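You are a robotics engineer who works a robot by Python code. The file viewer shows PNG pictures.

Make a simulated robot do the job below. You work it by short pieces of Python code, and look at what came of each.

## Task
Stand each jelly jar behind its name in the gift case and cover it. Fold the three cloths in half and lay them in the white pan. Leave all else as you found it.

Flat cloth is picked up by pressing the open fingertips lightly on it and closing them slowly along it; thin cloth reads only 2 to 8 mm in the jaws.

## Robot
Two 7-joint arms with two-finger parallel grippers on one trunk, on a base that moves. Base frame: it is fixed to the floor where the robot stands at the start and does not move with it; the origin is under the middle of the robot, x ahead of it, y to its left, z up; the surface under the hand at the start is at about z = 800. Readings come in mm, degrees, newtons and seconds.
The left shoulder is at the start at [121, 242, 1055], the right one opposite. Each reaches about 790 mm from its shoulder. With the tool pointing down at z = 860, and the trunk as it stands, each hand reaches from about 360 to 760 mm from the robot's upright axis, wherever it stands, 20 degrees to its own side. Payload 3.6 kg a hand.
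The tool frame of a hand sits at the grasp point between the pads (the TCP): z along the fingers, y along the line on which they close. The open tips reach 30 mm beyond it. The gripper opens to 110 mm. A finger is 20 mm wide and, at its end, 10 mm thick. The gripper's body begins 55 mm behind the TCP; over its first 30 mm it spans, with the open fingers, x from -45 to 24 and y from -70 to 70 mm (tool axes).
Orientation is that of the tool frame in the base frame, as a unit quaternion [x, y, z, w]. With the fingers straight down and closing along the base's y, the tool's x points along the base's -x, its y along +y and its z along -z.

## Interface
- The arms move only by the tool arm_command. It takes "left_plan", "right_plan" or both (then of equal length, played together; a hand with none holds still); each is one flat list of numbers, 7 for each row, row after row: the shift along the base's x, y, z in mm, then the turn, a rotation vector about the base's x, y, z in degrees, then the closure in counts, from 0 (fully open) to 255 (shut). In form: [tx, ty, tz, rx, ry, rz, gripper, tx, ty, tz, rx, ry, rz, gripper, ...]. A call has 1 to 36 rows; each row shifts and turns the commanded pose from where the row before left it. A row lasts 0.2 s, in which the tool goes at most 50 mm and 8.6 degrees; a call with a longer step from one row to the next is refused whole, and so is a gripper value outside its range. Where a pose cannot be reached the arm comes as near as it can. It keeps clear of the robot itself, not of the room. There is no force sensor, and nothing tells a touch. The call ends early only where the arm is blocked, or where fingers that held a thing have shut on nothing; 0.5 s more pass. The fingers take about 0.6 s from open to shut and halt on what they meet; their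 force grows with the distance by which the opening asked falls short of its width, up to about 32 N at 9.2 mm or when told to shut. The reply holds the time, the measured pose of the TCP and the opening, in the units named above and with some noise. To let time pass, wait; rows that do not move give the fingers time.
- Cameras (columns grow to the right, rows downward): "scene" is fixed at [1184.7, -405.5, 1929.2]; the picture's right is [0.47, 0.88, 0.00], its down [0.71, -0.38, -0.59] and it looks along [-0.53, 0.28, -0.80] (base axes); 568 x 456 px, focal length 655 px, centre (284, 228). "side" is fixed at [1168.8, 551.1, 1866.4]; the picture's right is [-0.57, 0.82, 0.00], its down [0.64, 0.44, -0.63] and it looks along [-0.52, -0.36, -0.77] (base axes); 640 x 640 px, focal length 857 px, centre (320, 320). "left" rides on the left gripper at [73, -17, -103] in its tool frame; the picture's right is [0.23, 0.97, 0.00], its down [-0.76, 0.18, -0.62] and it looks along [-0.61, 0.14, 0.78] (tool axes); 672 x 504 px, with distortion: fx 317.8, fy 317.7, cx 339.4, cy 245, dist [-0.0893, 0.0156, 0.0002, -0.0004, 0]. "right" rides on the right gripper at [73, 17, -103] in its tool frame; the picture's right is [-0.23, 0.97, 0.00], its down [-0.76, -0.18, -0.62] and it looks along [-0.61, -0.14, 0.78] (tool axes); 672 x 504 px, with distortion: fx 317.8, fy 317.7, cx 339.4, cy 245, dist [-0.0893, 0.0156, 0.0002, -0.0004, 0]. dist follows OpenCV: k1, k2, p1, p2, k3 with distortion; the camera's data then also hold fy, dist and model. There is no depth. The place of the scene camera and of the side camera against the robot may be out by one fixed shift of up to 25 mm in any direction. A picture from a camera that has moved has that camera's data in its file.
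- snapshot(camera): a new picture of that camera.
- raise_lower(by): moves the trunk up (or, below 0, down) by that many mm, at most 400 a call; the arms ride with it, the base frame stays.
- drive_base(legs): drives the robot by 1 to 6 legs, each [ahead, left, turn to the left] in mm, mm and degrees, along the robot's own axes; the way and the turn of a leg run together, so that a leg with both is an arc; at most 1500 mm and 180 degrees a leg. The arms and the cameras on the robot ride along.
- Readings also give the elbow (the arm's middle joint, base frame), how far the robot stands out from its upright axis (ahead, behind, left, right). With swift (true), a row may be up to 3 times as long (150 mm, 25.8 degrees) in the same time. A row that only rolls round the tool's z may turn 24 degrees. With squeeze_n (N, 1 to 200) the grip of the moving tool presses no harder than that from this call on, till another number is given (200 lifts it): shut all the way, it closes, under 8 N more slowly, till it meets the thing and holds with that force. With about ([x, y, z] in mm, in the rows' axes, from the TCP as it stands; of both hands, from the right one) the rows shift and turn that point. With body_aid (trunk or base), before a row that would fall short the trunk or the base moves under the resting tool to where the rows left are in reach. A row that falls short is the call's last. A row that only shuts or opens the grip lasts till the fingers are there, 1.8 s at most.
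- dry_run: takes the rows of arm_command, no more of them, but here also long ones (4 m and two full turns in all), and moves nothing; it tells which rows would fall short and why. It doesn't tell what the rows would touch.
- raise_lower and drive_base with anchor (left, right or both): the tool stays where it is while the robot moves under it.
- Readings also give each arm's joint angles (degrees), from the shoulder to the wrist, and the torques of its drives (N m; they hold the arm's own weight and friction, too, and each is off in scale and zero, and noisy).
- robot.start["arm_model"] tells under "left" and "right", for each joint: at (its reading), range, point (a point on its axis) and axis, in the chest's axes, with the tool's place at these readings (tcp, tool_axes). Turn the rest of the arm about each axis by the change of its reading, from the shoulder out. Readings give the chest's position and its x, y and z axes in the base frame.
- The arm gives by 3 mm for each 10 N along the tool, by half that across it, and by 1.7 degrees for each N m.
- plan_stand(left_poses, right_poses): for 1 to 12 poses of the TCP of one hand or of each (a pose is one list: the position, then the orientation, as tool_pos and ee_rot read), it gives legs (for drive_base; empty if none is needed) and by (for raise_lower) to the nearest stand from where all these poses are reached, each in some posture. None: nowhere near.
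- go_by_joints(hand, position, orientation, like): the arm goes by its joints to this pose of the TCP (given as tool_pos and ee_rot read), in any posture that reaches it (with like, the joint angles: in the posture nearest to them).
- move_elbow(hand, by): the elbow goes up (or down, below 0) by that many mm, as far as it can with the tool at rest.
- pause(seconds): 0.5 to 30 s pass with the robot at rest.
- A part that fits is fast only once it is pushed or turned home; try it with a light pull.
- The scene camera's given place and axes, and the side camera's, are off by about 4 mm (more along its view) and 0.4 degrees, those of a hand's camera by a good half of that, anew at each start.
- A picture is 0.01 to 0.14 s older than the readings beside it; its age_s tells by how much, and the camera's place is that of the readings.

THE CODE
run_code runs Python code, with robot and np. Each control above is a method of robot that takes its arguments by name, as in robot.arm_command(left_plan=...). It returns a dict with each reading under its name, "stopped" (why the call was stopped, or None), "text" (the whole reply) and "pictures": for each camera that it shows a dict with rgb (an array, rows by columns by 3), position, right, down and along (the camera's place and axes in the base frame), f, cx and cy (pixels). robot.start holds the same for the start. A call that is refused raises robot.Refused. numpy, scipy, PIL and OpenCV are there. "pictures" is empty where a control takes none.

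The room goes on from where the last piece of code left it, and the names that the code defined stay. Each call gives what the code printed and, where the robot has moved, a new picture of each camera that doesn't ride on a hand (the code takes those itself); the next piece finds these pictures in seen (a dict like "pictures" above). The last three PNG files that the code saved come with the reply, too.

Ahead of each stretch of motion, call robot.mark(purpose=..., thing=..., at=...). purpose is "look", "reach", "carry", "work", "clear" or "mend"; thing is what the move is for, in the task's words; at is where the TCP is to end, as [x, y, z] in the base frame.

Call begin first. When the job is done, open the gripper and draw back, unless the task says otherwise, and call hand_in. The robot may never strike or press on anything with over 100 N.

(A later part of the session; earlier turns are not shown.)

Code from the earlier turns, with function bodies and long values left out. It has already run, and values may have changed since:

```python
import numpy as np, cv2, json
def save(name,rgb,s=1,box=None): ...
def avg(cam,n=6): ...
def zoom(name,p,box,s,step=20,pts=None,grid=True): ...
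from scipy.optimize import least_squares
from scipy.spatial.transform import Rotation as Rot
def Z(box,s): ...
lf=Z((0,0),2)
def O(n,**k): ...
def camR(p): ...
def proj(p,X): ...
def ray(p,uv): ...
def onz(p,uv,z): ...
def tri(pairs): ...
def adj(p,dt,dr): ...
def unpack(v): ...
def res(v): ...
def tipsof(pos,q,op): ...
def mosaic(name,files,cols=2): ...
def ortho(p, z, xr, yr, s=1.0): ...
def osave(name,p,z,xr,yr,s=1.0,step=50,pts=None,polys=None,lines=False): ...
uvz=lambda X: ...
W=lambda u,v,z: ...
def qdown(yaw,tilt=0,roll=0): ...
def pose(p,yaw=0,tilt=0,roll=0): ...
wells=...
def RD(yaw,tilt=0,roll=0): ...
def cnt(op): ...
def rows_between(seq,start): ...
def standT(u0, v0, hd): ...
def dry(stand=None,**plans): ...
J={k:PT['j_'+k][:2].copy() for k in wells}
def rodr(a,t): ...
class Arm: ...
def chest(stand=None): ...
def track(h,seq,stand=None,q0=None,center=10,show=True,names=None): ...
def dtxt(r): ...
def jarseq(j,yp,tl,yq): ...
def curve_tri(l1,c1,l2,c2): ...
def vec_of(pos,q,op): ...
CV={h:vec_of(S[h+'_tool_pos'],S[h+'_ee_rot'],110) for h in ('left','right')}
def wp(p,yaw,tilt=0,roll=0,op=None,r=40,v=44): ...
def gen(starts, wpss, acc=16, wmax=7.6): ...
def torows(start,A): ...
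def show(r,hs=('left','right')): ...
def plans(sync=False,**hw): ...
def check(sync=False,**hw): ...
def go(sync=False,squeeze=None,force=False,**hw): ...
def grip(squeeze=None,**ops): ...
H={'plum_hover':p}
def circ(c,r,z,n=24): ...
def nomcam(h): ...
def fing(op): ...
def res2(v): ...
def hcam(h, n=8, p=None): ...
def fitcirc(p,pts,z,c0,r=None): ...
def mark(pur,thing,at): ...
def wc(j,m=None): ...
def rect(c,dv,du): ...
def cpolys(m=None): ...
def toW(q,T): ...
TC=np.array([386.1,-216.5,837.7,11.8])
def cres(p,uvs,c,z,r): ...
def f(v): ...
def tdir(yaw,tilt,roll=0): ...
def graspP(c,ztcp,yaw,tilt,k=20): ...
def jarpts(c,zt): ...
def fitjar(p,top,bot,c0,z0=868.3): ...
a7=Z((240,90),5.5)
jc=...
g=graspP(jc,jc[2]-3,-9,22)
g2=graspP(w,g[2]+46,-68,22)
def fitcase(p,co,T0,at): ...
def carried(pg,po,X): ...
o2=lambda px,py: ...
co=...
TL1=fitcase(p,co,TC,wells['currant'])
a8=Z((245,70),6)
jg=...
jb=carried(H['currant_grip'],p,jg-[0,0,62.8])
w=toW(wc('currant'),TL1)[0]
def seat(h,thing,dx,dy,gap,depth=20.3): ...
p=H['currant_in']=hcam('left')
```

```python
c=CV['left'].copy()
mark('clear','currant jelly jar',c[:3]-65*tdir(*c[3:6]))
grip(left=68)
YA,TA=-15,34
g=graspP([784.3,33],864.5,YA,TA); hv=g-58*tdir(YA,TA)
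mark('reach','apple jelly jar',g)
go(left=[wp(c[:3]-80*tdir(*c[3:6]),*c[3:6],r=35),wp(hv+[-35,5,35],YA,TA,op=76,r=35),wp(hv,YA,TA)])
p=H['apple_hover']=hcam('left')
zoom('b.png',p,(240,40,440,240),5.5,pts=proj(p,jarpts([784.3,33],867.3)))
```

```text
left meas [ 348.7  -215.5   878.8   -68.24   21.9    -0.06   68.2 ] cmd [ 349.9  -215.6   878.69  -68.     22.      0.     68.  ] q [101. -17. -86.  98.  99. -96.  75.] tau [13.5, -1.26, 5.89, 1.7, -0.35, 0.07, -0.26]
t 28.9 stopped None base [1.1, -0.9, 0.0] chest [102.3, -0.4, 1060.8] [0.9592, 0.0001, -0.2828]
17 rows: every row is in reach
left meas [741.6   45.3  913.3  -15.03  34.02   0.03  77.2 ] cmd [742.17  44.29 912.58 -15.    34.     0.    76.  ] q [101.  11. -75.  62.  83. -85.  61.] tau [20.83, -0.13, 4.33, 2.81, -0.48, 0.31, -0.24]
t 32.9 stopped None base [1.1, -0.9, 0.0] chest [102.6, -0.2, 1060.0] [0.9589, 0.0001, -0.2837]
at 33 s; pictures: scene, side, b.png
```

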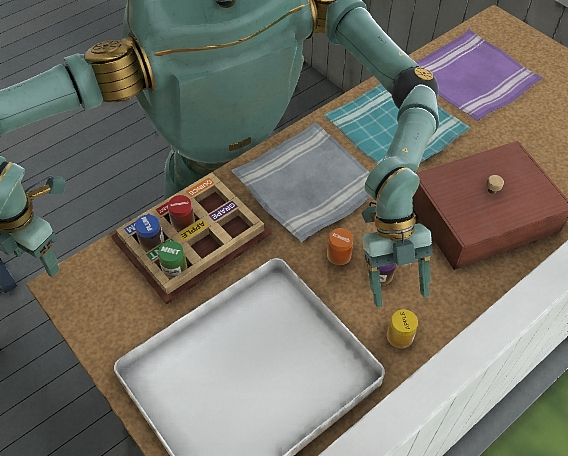

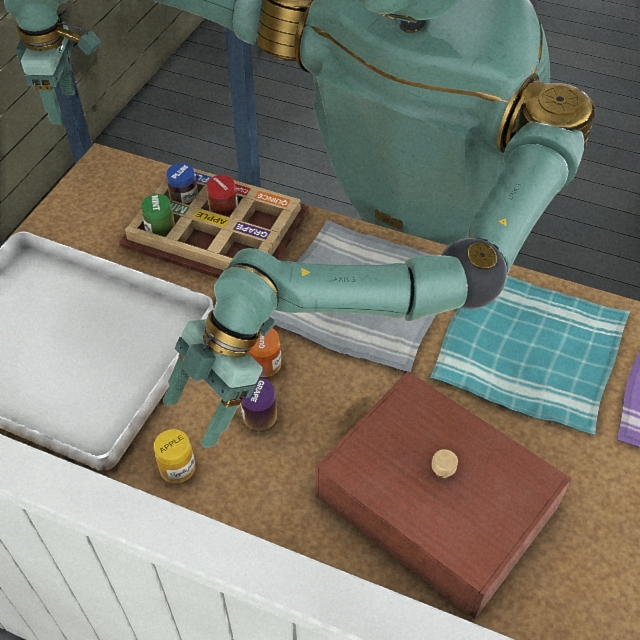

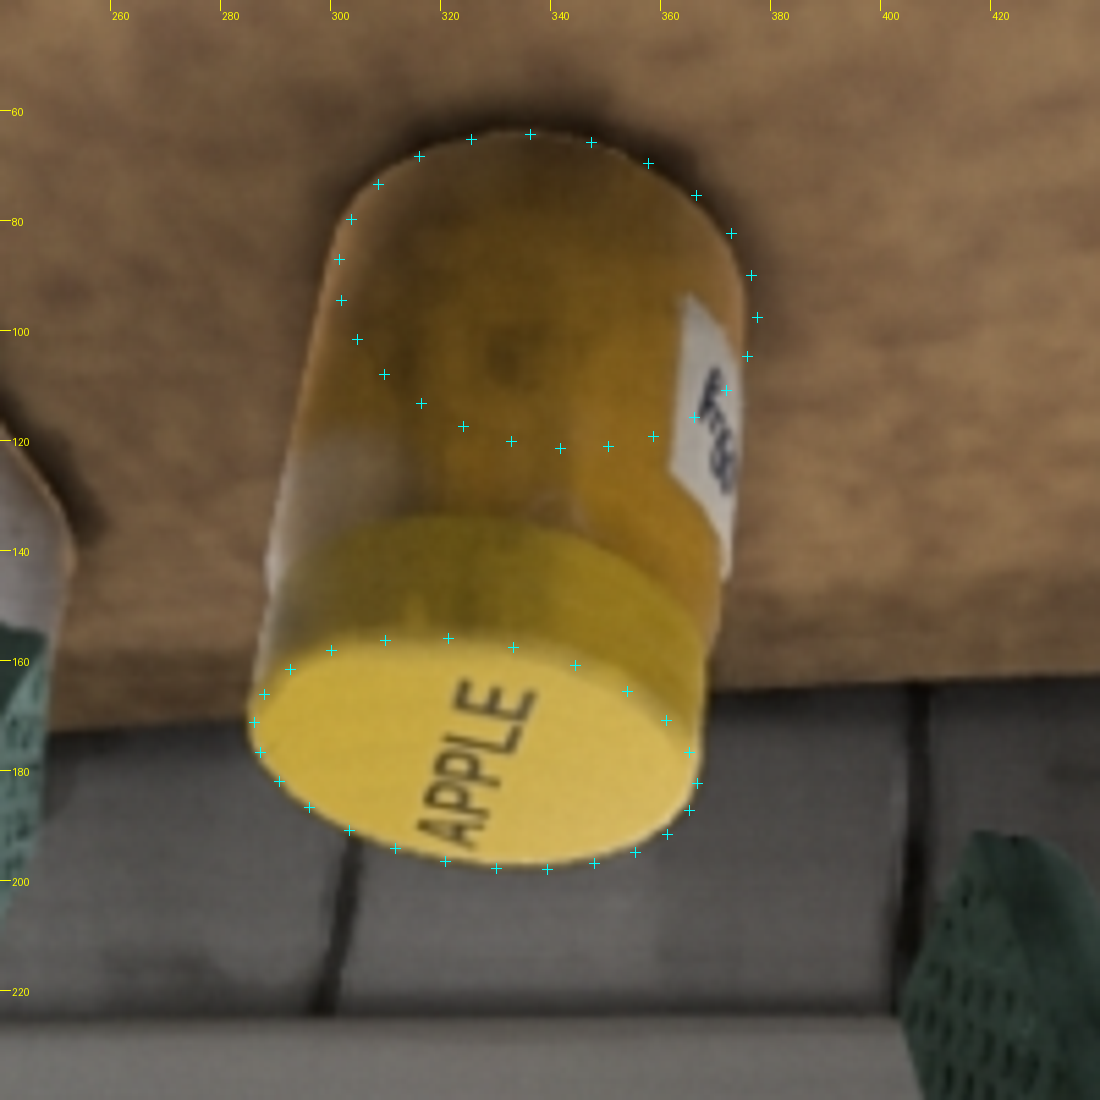

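```python
ja=np.array([783.8,32.5,867.3])
g=graspP(ja,863.8,YA,TA); print(g)
mark('reach','apple jelly jar',g)
go(left=[wp(g,YA,TA,v=25)])
r=grip(squeeze=25,left=0)
H['apple_grip']=hcam('left')
w=toW(wc('apple'),TL1[:4])[0]+[0.7,1.2,0]; g2=graspP(w,g[2]+46,-62,TA); print(g2)
mark('carry','apple jelly jar',g2-[0,0,31])
go(left=[wp(g+[-8,0,62],YA,TA,r=35),wp(g+[-90,-95,80],-30,TA,r=60),wp(g2+[12,4,35],-62,TA,r=25),wp(g2,-62,TA,v=22)])
p=H['apple_over']=hcam('left')
zoom('a.png',H['apple_grip'],(245,70,425,270),5.5)
osave('b.png',p,837.7,(320,540),(-310,-90),5,step=20,polys=[toW(q,TL1[:4]) for q in cpolys().values()])
```

```text
[773.    35.39 863.8 ]
4 rows: every row is in reach
left meas [772.3   35.4  864.2  -15.07  34.     0.16  77.2 ] cmd [773.    35.39 863.8  -15.    34.     0.    76.  ] q [ 97.   3. -75.  45.  78. -74.  49.] tau [22.36, -0.37, 3.16, 3.17, -0.41, 0.3, -0.18]
t 34.2 stopped None base [1.1, -0.9, 0.0] chest [102.6, -0.2, 1060.0] [0.9589, 0.0001, -0.2837]
left meas [772.2   35.9  863.8  -15.07  33.89   0.14  49.4 ] cmd [773.    35.39 863.8  -15.    34.     0.     0.  ] q [ 97.   3. -75.  45.  78. -74.  49.] tau [22.38, -0.58, 3.61, 3.33, -0.21, 0.27, -0.29]
t 35.2 stopped None base [1.1, -0.9, 0.0] chest [102.6, -0.2, 1060.0] [0.9589, 0.0, -0.2837]
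[ 428.64 -197.06  909.8 ]
16 rows: every row is in reach
left meas [ 427.8  -196.9   909.7   -61.95   34.15   -0.14   49.2 ] cmd [ 428.64 -197.06  909.8   -62.     34.      0.      0.  ] q [ 99.  -6. -81. 100.  87. -90.  71.] tau [16.49, -2.29, 6.24, 2.1, -0.53, 0.16, -0.19]
t 38.9 stopped None base [1.1, -0.9, 0.0] chest [102.5, -0.4, 1060.2] [0.959, 0.0001, -0.2835]
at 39 s; pictures: scene, side, a.png, b.png
```

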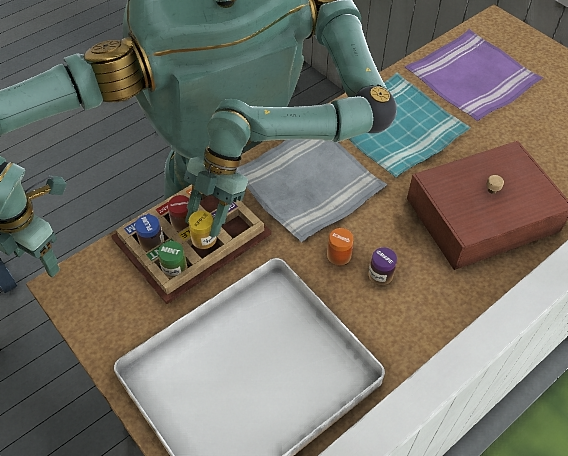

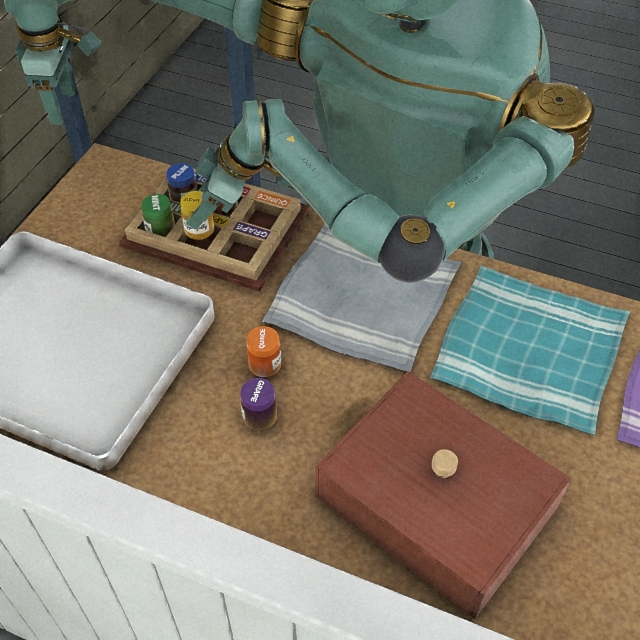

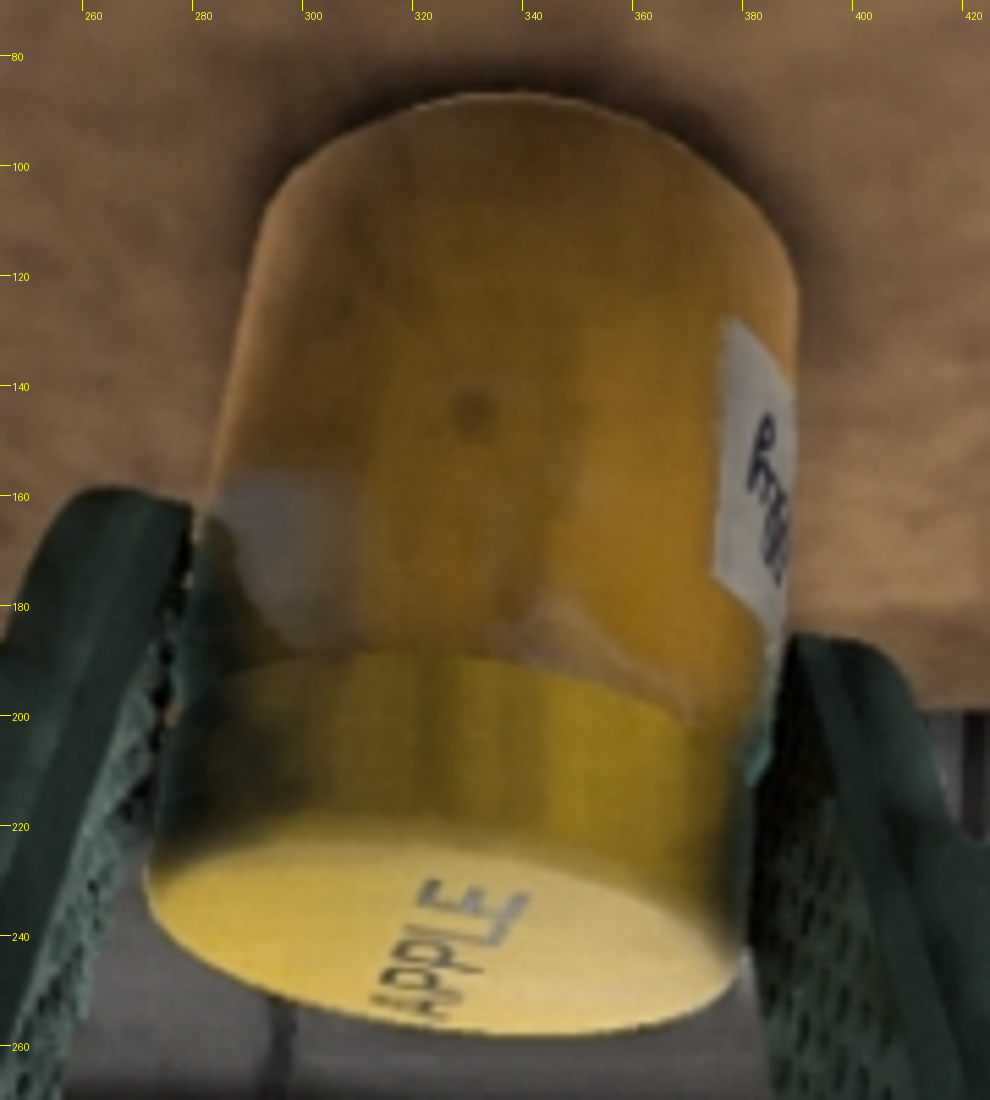

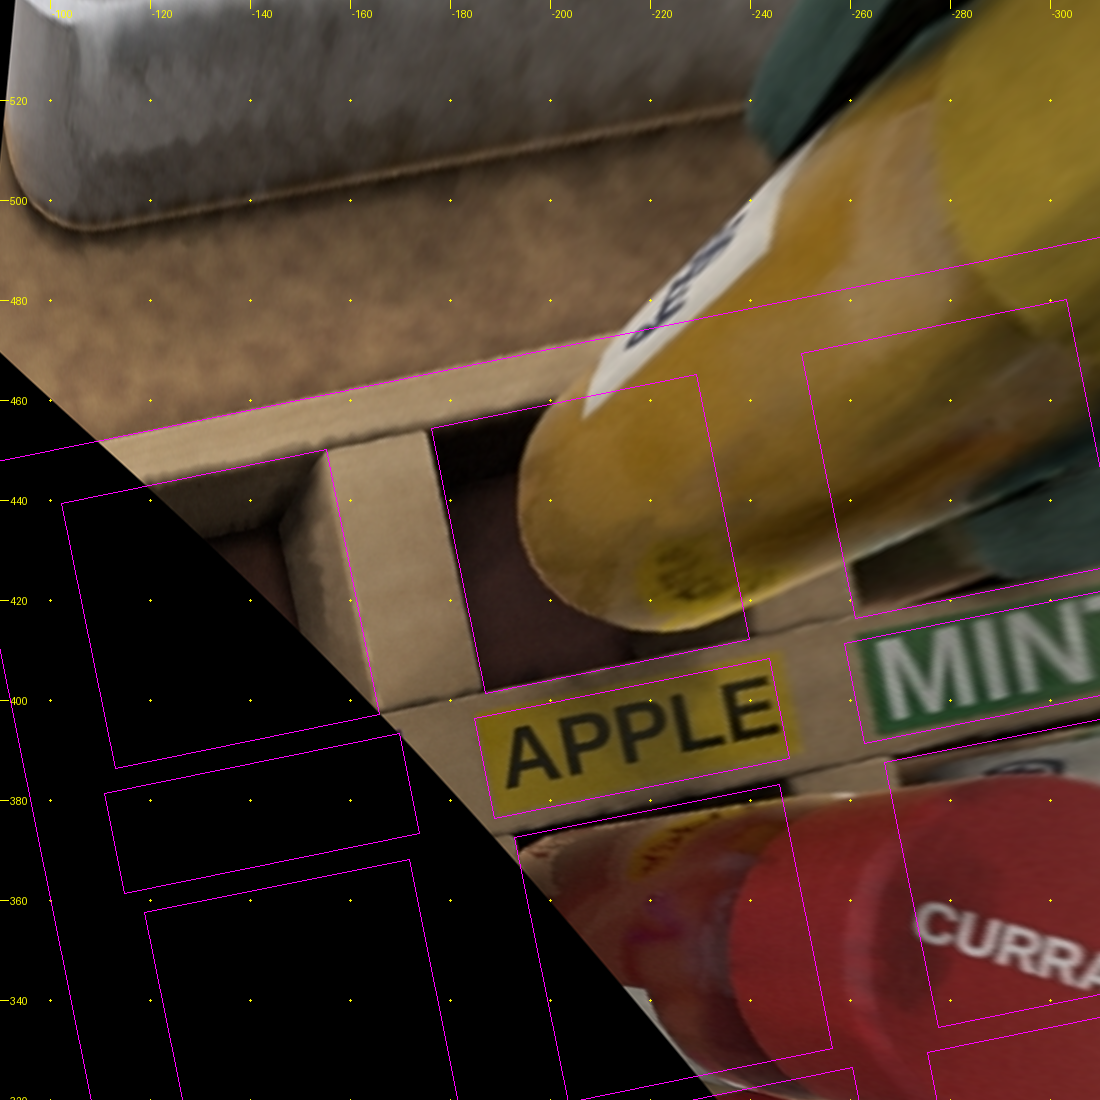

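```python
p=H['apple_over']; o2=lambda px,py:proj(p,[540-py/5,-90-px/5,837.7])[0]
co=[(n,i,o2(*q)) for n,i,q in [('wgrape',3,(323,450)),('wgrape',0,(378,713)),('wapple',2,(428,429)),('wapple',1,(484,692)),('wapple',0,(757,635)),('wmint',1,(863,613)),('wcurrant',3,(786,780)),('wplum',2,(892,758)),('lapple',2,(474,715)),('lapple',3,(779,652)),('lapple',0,(799,754)),('lapple',1,(494,817)),('lmint',2,(854,637)),('lmint',1,(874,738))]]
TL2=fitcase(p,co,TL1[:4],wells['apple'])
a8=Z((245,70),5.5)
jg=fitjar(H['apple_grip'],[a8(*q) for q in [(146,890),(170,935),(230,976),(320,1008),(430,1030),(540,1038),(640,1026),(705,1000),(738,968)]],[a8(*q) for q in [(268,205),(300,168),(360,127),(440,99),(520,92),(600,105),(680,142),(750,200),(790,260)]],ja)
jb=carried(H['apple_grip'],p,jg-[0,0,62.8]); w=toW(wc('apple'),TL2)[0]
print('jar base',jb,'well',w,'shift',w-jb)
zoom('a.png',p,(225,60,445,280),5,pts=proj(p,carried(H['apple_grip'],p,jarpts(jg,jg[2]))))
```

```text
case [ 382.13 -218.16  838.4    11.66   -0.86    0.12] sd 0.48
jar [783.9   32.61 866.58] sd 0.47
jar base [ 432.81 -208.4   849.81] well [ 433.5  -207.56  838.4 ] shift [  0.69   0.83 -11.41]
at 39 s; pictures: a.png
```

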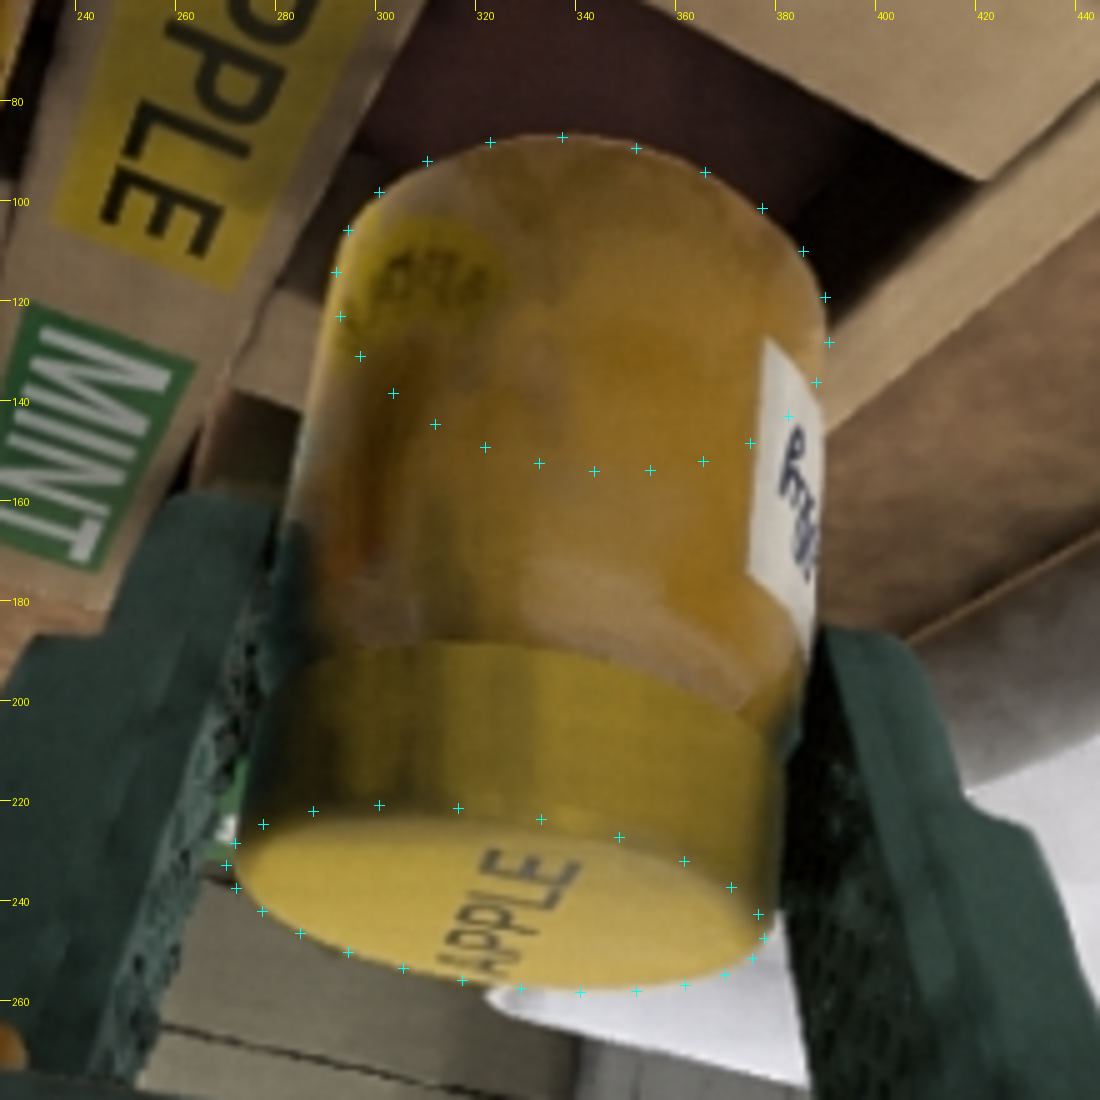

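```python
r=seat('left','apple jelly jar',0.8,0.8,11.4)
H['apple_in']=hcam('left'); zoom('a.png',H['apple_in'],(0,0,672,400),1.5)
assert r['left_tool_pos'][2]-CV['left'][2]<3.5 and not r['stopped']
c=CV['left'].copy()
mark('clear','apple jelly jar',c[:3]-65*tdir(*c[3:6]))
grip(left=68)
YQ,TQ=-30,10
jq=np.array([*(J['quince']+[0,-2]),867.5])
g=graspP(jq,865,YQ,TQ); hv=g-58*tdir(YQ,TQ)
mark('reach','quince jelly jar',g)
go(left=[wp(c[:3]-70*tdir(*c[3:6])+[0,0,12],*c[3:6],r=35),wp(hv+[-10,-5,30],YQ,TQ,op=76,r=25),wp(hv,YQ,TQ)])
p=H['quince_hover']=hcam('left')
zoom('b.png',p,(240,50,540,270),4.5,pts=proj(p,np.vstack([jarpts(jq,867.5),jarpts(J['grape']+[0,-2],867.5)])))
```

```text
4 rows: every row is in reach
left meas [ 428.6  -195.5   878.1   -61.88   34.12   -0.16   49.2 ] cmd [ 429.44 -196.26  878.1   -62.     34.      0.      0.  ] q [ 95.  -6. -84. 100.  82. -88.  70.] tau [15.93, -2.82, 5.94, 2.23, -0.63, 0.27, -0.24]
t 40.0 stopped None base [1.1, -0.9, 0.0] chest [102.6, -0.2, 1060.1] [0.9589, 0.0001, -0.2836]
left meas [ 428.6  -195.8   878.1   -61.86   34.02   -0.23   68.2 ] cmd [ 429.44 -196.26  878.1   -62.     34.      0.     68.  ] q [ 95.  -6. -84. 100.  82. -88.  70.] tau [14.94, -1.63, 5.56, 2.76, -0.51, 0.23, -0.18]
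t 40.8 stopped None base [1.1, -0.9, 0.0] chest [102.5, -0.3, 1060.2] [0.959, 0.0001, -0.2834]
12 rows: every row is in reach
left meas [560.5   33.8  922.3  -30.16  10.15   0.24  74.2 ] cmd [561.52  33.54 922.12 -30.    10.     0.    76.  ] q [ 110.   19.  -85.   93.  122. -108.   78.] tau [18.13, -0.1, 5.46, 0.21, -0.32, 0.13, -0.31]
t 43.7 stopped None base [1.1, -0.9, 0.0] chest [103.1, -0.3, 1059.2] [0.9585, 0.0001, -0.285]
at 44 s; pictures: scene, side, a.png, b.png
```

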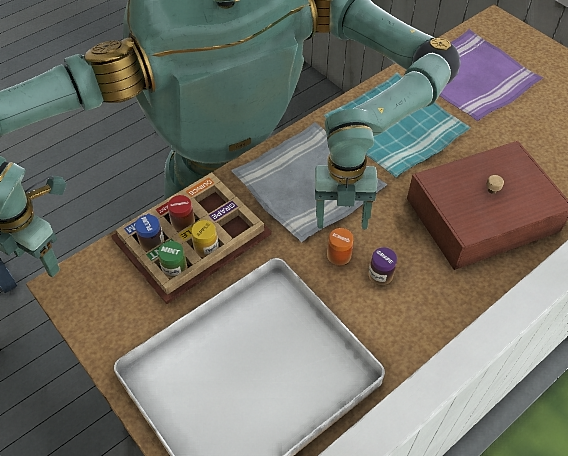

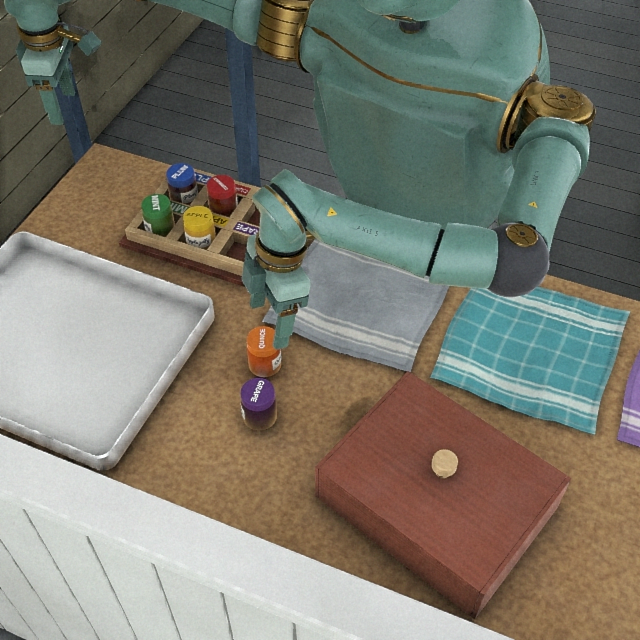

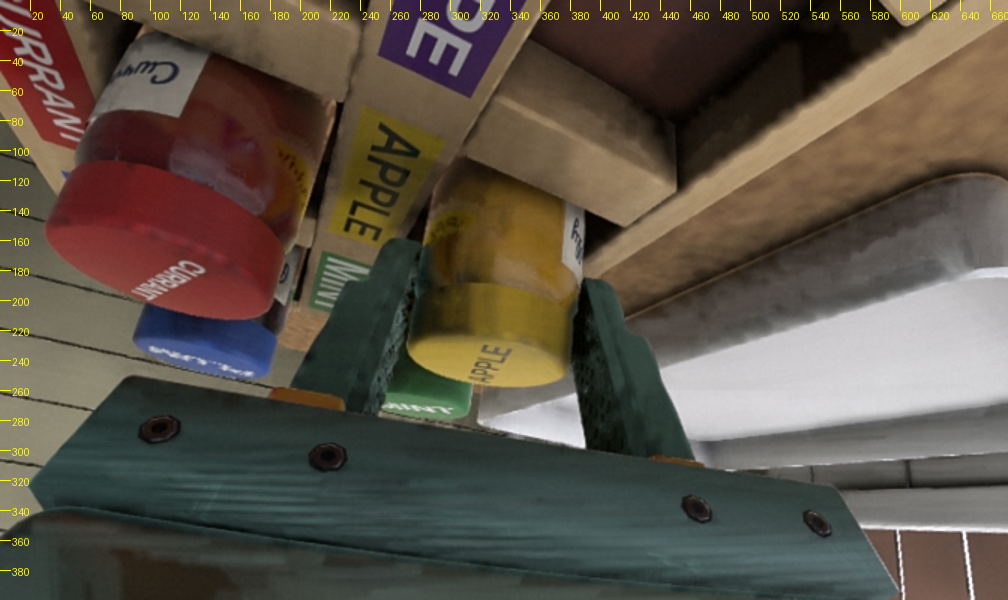

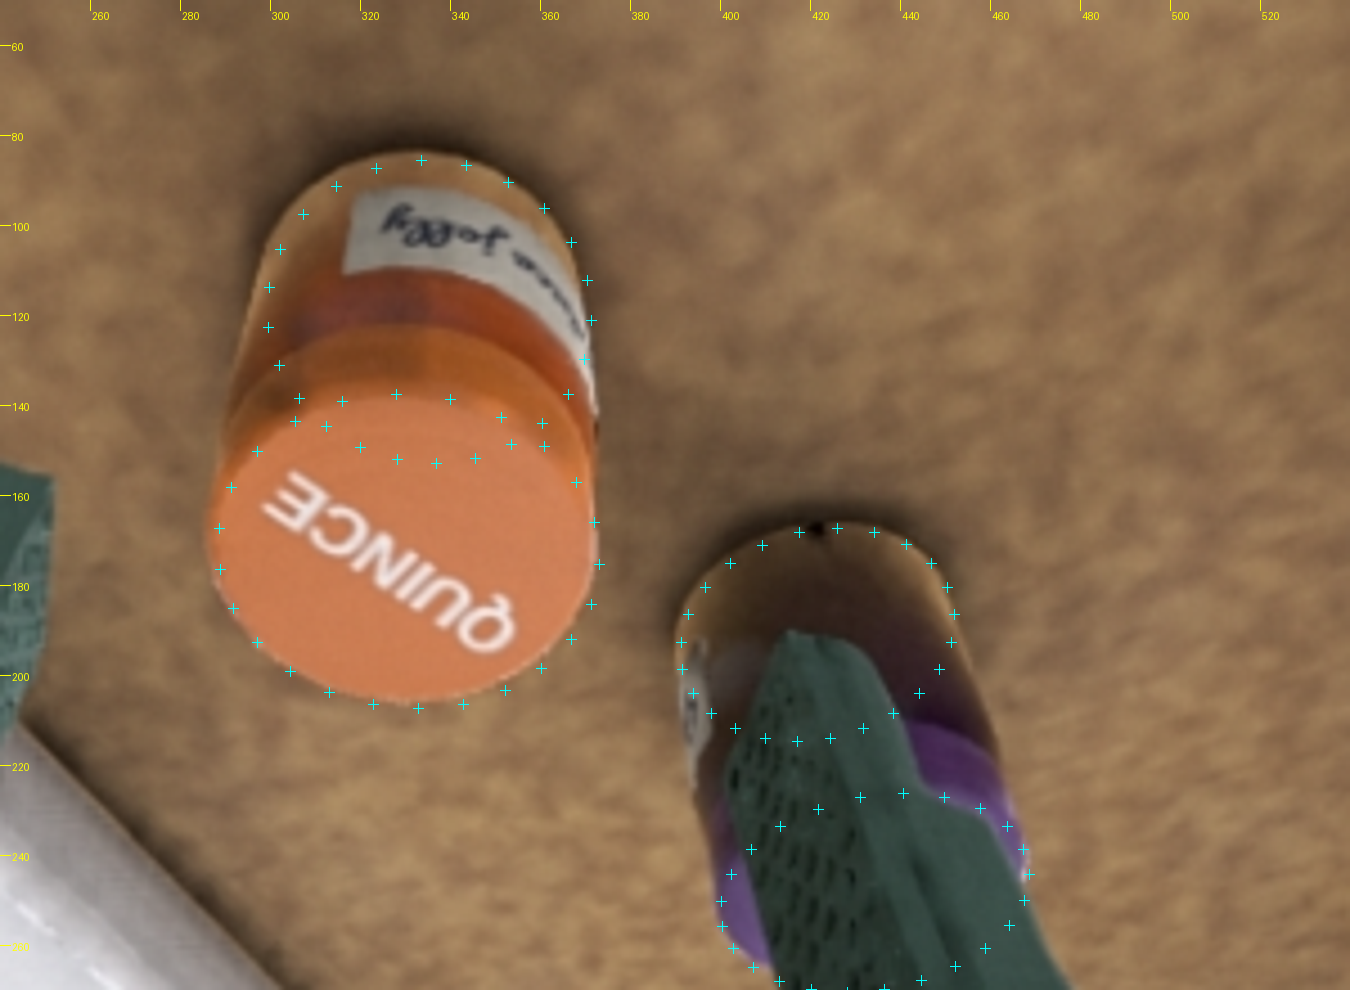

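```python
jq=jq+[-1.0,-0.6,0.3]
g=graspP(jq,864.5,YQ,TQ)
mark('reach','quince jelly jar',g)
go(left=[wp(g,YQ,TQ,v=25)])
r=grip(squeeze=25,left=0)
H['quince_grip']=hcam('left')
w=toW(wc('quince'),TL1[:4])[0]+[1.0,1.2,0]; g2=graspP(w,g[2]+46,-62,TQ); print(g2)
mark('carry','quince jelly jar',g2-[0,0,31])
go(left=[wp(g+[-8,0,65],YQ,TQ,r=35),wp(g2+[8,25,28],-62,TQ,r=25),wp(g2,-62,TQ,v=22)])
p=H['quince_over']=hcam('left')
zoom('a.png',H['quince_grip'],(245,90,425,290),5.5)
osave('b.png',p,837.7,(260,480),(-270,-50),5,step=20,polys=[toW(q,TL1[:4]) for q in cpolys().values()])
```

```text
4 rows: every row is in reach
left meas [568.3   28.5  864.5  -30.04  10.19   0.12  74.2 ] cmd [569.25  27.9  864.5  -30.    10.     0.    76.  ] q [ 104.   18.  -86.   91.  112. -103.   75.] tau [18.74, -0.81, 5.54, 1.35, -0.26, 0.12, -0.22]
t 44.9 stopped None base [1.1, -0.9, 0.0] chest [103.3, -0.2, 1059.2] [0.9585, 0.0, -0.2851]
left meas [568.5   28.4  864.8  -30.04  10.19   0.12  49.  ] cmd [569.25  27.9  864.5  -30.    10.     0.     0.  ] q [ 104.   18.  -86.   91.  112. -103.   75.] tau [17.29, 0.04, 4.87, 2.01, -0.02, 0.09, -0.19]
t 46.1 stopped None base [1.1, -0.9, 0.0] chest [103.2, -0.4, 1059.3] [0.9585, 0.0, -0.285]
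[ 335.71 -146.48  910.5 ]
12 rows: every row is in reach
left meas [ 334.9  -146.3   910.8   -61.98    9.84   -0.11   48.9 ] cmd [ 335.71 -146.48  910.5   -62.     10.      0.      0.  ] q [ 113.  -11.  -86.  105.  121. -103.   87.] tau [13.87, 1.57, 5.93, 0.44, -0.38, 0.1, -0.21]
t 48.9 stopped None base [1.1, -0.9, 0.0] chest [102.3, -0.2, 1060.5] [0.959, 0.0001, -0.2835]
at 49 s; pictures: scene, side, a.png, b.png
```

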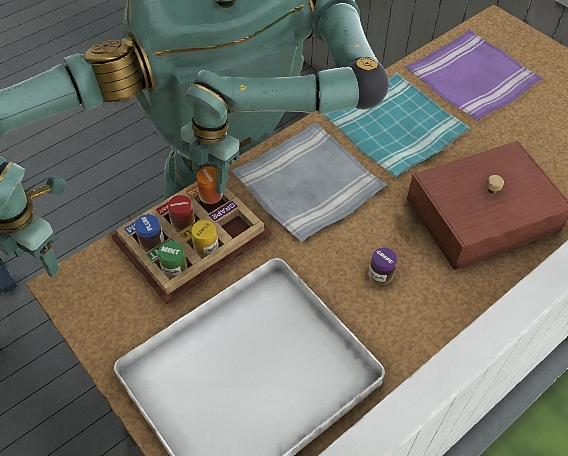

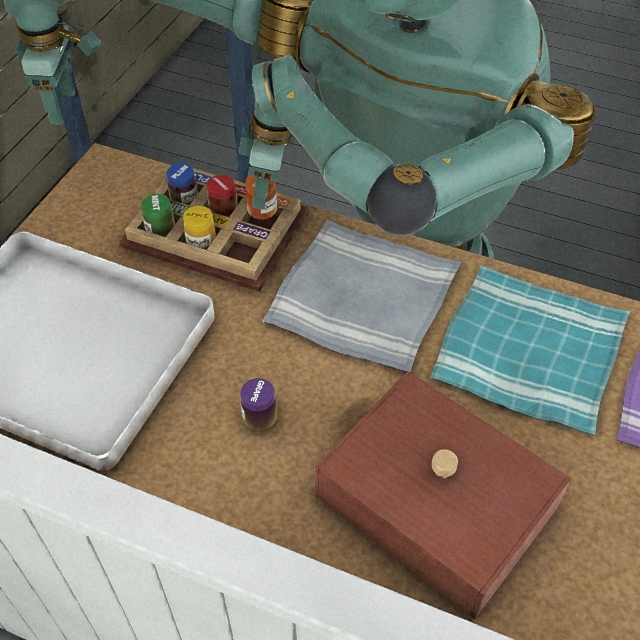

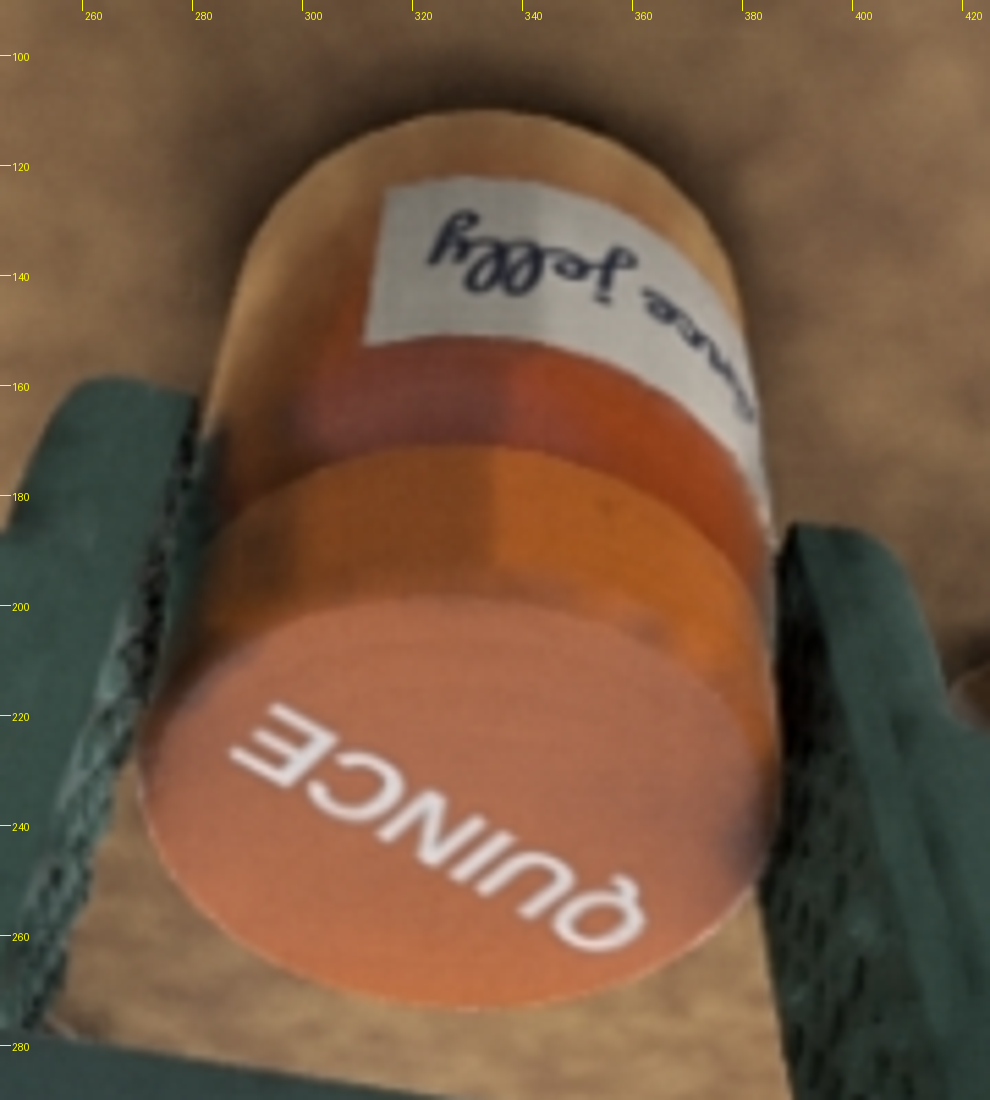

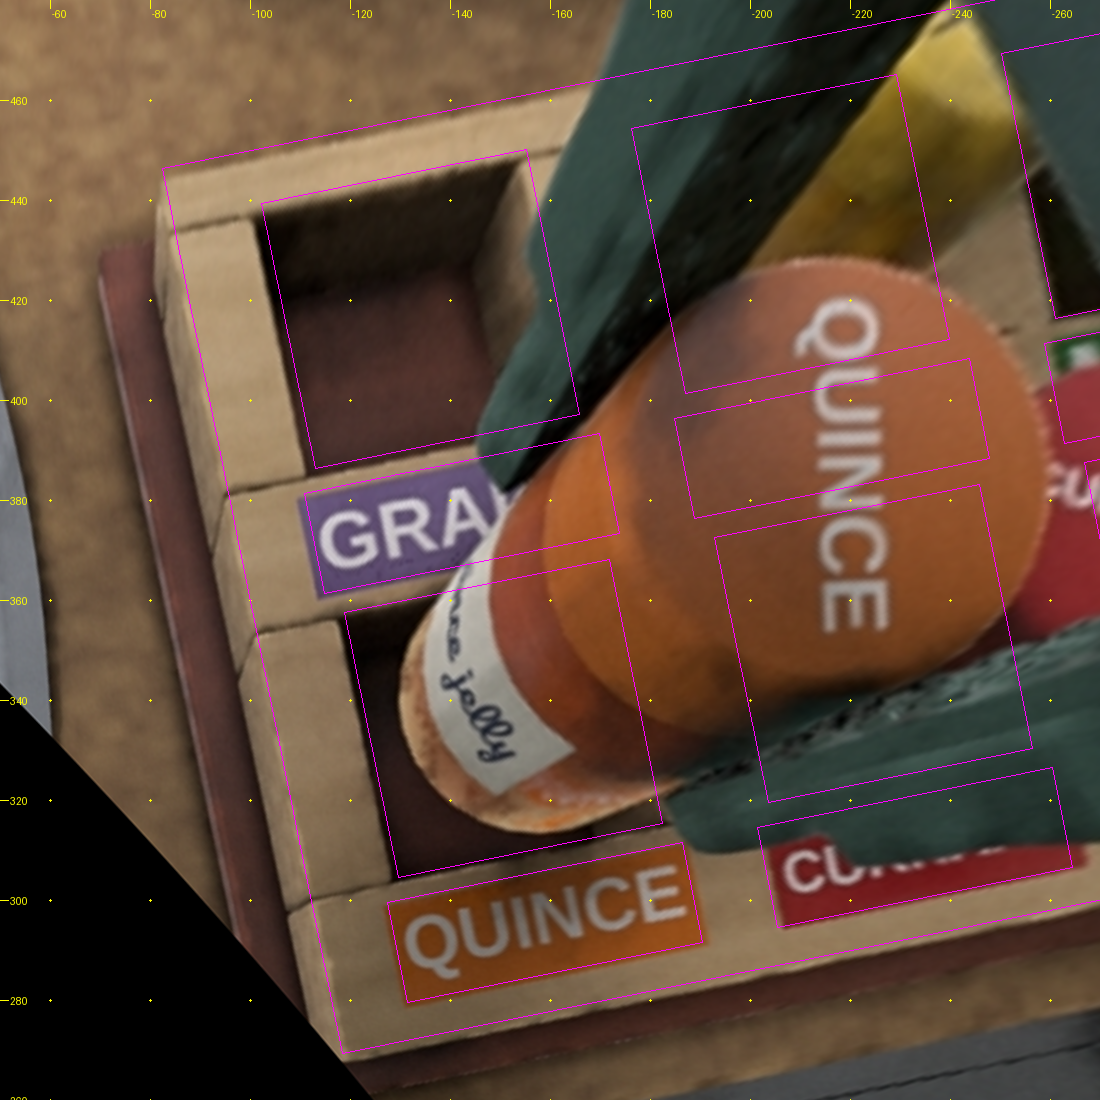

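```python
p=H['quince_over']; o2=lambda px,py:proj(p,[480-py/5,-50-px/5,837.7])[0]
co=[(n,i,o2(*q)) for n,i,q in [('wgrape',2,(254,215)),('wgrape',1,(307,475)),('wgrape',3,(520,160)),('wquince',2,(339,617)),('wquince',1,(393,882)),('lgrape',2,(297,499)),('lgrape',1,(317,600)),('lquince',2,(385,905)),('lquince',3,(686,843)),('lquince',0,(707,945)),('lquince',1,(405,1006)),('lcurrant',1,(782,929)),('lcurrant',0,(1087,866))]]
TL3=fitcase(p,co,TL1[:4],wells['quince'])
a8=Z((245,90),5.5)
jg=fitjar(H['quince_grip'],[a8(*q) for q in [(138,755),(160,845),(215,918),(300,974),(390,1002),(480,1011),(580,997),(670,961),(740,903),(775,830)]],[a8(*q) for q in [(245,255),(280,195),(340,146),(410,118),(490,109),(570,122),(645,160),(700,210),(730,262)]],jq)
jb=carried(H['quince_grip'],p,jg-[0,0,62.8]); w=toW(wc('quince'),TL3)[0]; d=w-jb
print('jar base',jb,'well',w,'shift',d)
zoom('a.png',p,(225,90,445,290),4,pts=proj(p,carried(H['quince_grip'],p,jarpts(jg,jg[2]))))
assert np.linalg.norm(d[:2])<4
r=seat('left','quince jelly jar',d[0],d[1],-d[2],depth=20.8)
assert r['left_tool_pos'][2]-CV['left'][2]<3.5 and not r['stopped']
c=CV['left'].copy()
mark('clear','quince jelly jar',c[:3]-65*tdir(*c[3:6]))
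grip(left=68)
jr=np.array([*(J['grape']+[-1.0,-2.6]),867.8])
g=graspP(jr,864.5,-25,TQ)
mark('reach','grape jelly jar',g)
go(left=[wp(c[:3]-75*tdir(*c[3:6]),*c[3:6],r=35),wp(g-72*tdir(-25,TQ),-25,TQ,op=76,r=25),wp(g,-25,TQ,v=26)])
r=grip(squeeze=25,left=0)
H['grape_grip']=hcam('left')
w=toW(wc('grape'),TL3[:4])[0]+[0.9,0.2,0]; g2=graspP(w,g[2]+46,-62,TQ); print(g2)
mark('carry','grape jelly jar',g2-[0,0,31])
go(left=[wp(g+[-8,0,65],-25,TQ,r=35),wp(g2+[14,20,28],-62,TQ,r=25),wp(g2,-62,TQ,v=22)])
p=H['grape_over']=hcam('left')
zoom('c.png',H['grape_grip'],(245,90,425,290),5.5)
osave('b.png',p,837.7,(310,530),(-260,-40),5,step=20,polys=[toW(q,TL3[:4]) for q in cpolys().values()])
```

```text
case [ 381.28 -217.31  838.4    11.68   -0.95    0.72] sd 0.62
jar [571.75  26.33 867.34] sd 0.28
jar base [ 335.87 -149.91  850.74] well [ 335.6  -149.65  838.4 ] shift [ -0.28   0.26 -12.34]
4 rows: every row is in reach
left meas [ 334.6  -146.2   877.9   -61.98    9.94   -0.05   49.  ] cmd [ 335.44 -146.21  877.36  -62.     10.      0.      0.  ] q [ 108.  -11.  -89.  106.  115. -102.   87.] tau [13.23, 0.34, 5.33, 1.12, -0.31, 0.15, -0.24]
t 50.1 stopped None base [1.1, -0.9, 0.0] chest [103.0, -0.3, 1059.5] [0.9586, 0.0001, -0.2846]
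left meas [ 334.6  -146.2   877.8   -61.97   10.     -0.15   68.  ] cmd [ 335.44 -146.21  877.36  -62.     10.      0.     68.  ] q [ 108.  -11.  -89.  106.  115. -102.   87.] tau [14.11, 0.4, 5.56, 0.98, -0.19, 0.05, -0.25]
t 50.8 stopped None base [1.1, -0.9, 0.0] chest [102.8, -0.2, 1059.5] [0.9587, 0.0001, -0.2845]
16 rows: every row is in reach
left meas [647.4   77.6  865.   -25.15  10.16  -0.2   74.  ] cmd [647.96  77.29 864.5  -25.    10.     0.    76.  ] q [ 102.   18.  -82.   73.  112. -103.   62.] tau [20.21, -0.24, 4.79, 2.03, -0.22, 0.2, -0.2]
t 54.5 stopped None base [1.1, -0.9, 0.0] chest [102.8, -0.1, 1059.7] [0.9587, 0.0001, -0.2843]
left meas [647.2   77.   864.5  -25.15  10.05  -0.23  49.  ] cmd [647.96  77.29 864.5  -25.    10.     0.     0.  ] q [ 102.   18.  -83.   73.  112. -103.   62.] tau [20.96, -1.1, 5.0, 1.73, -0.19, 0.19, -0.21]
t 55.4 stopped None base [1.1, -0.9, 0.0] chest [102.9, -0.1, 1059.6] [0.9587, 0.0001, -0.2845]
[ 416.64 -129.49  910.5 ]
12 rows: every row is in reach
left meas [ 416.3  -130.1   910.1   -61.83    9.87    0.03   49.  ] cmd [ 416.64 -129.49  910.5   -62.     10.      0.      0.  ] q [ 109.   -5.  -84.   96.  120. -106.   73.] tau [15.75, 0.55, 6.34, 0.9, -0.3, 0.15, -0.29]
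t 58.2 stopped None base [1.1, -0.9, 0.0] chest [102.7, -0.2, 1060.0] [0.9588, 0.0001, -0.284]
at 58 s; pictures: scene, side, a.png, c.png, b.png
```

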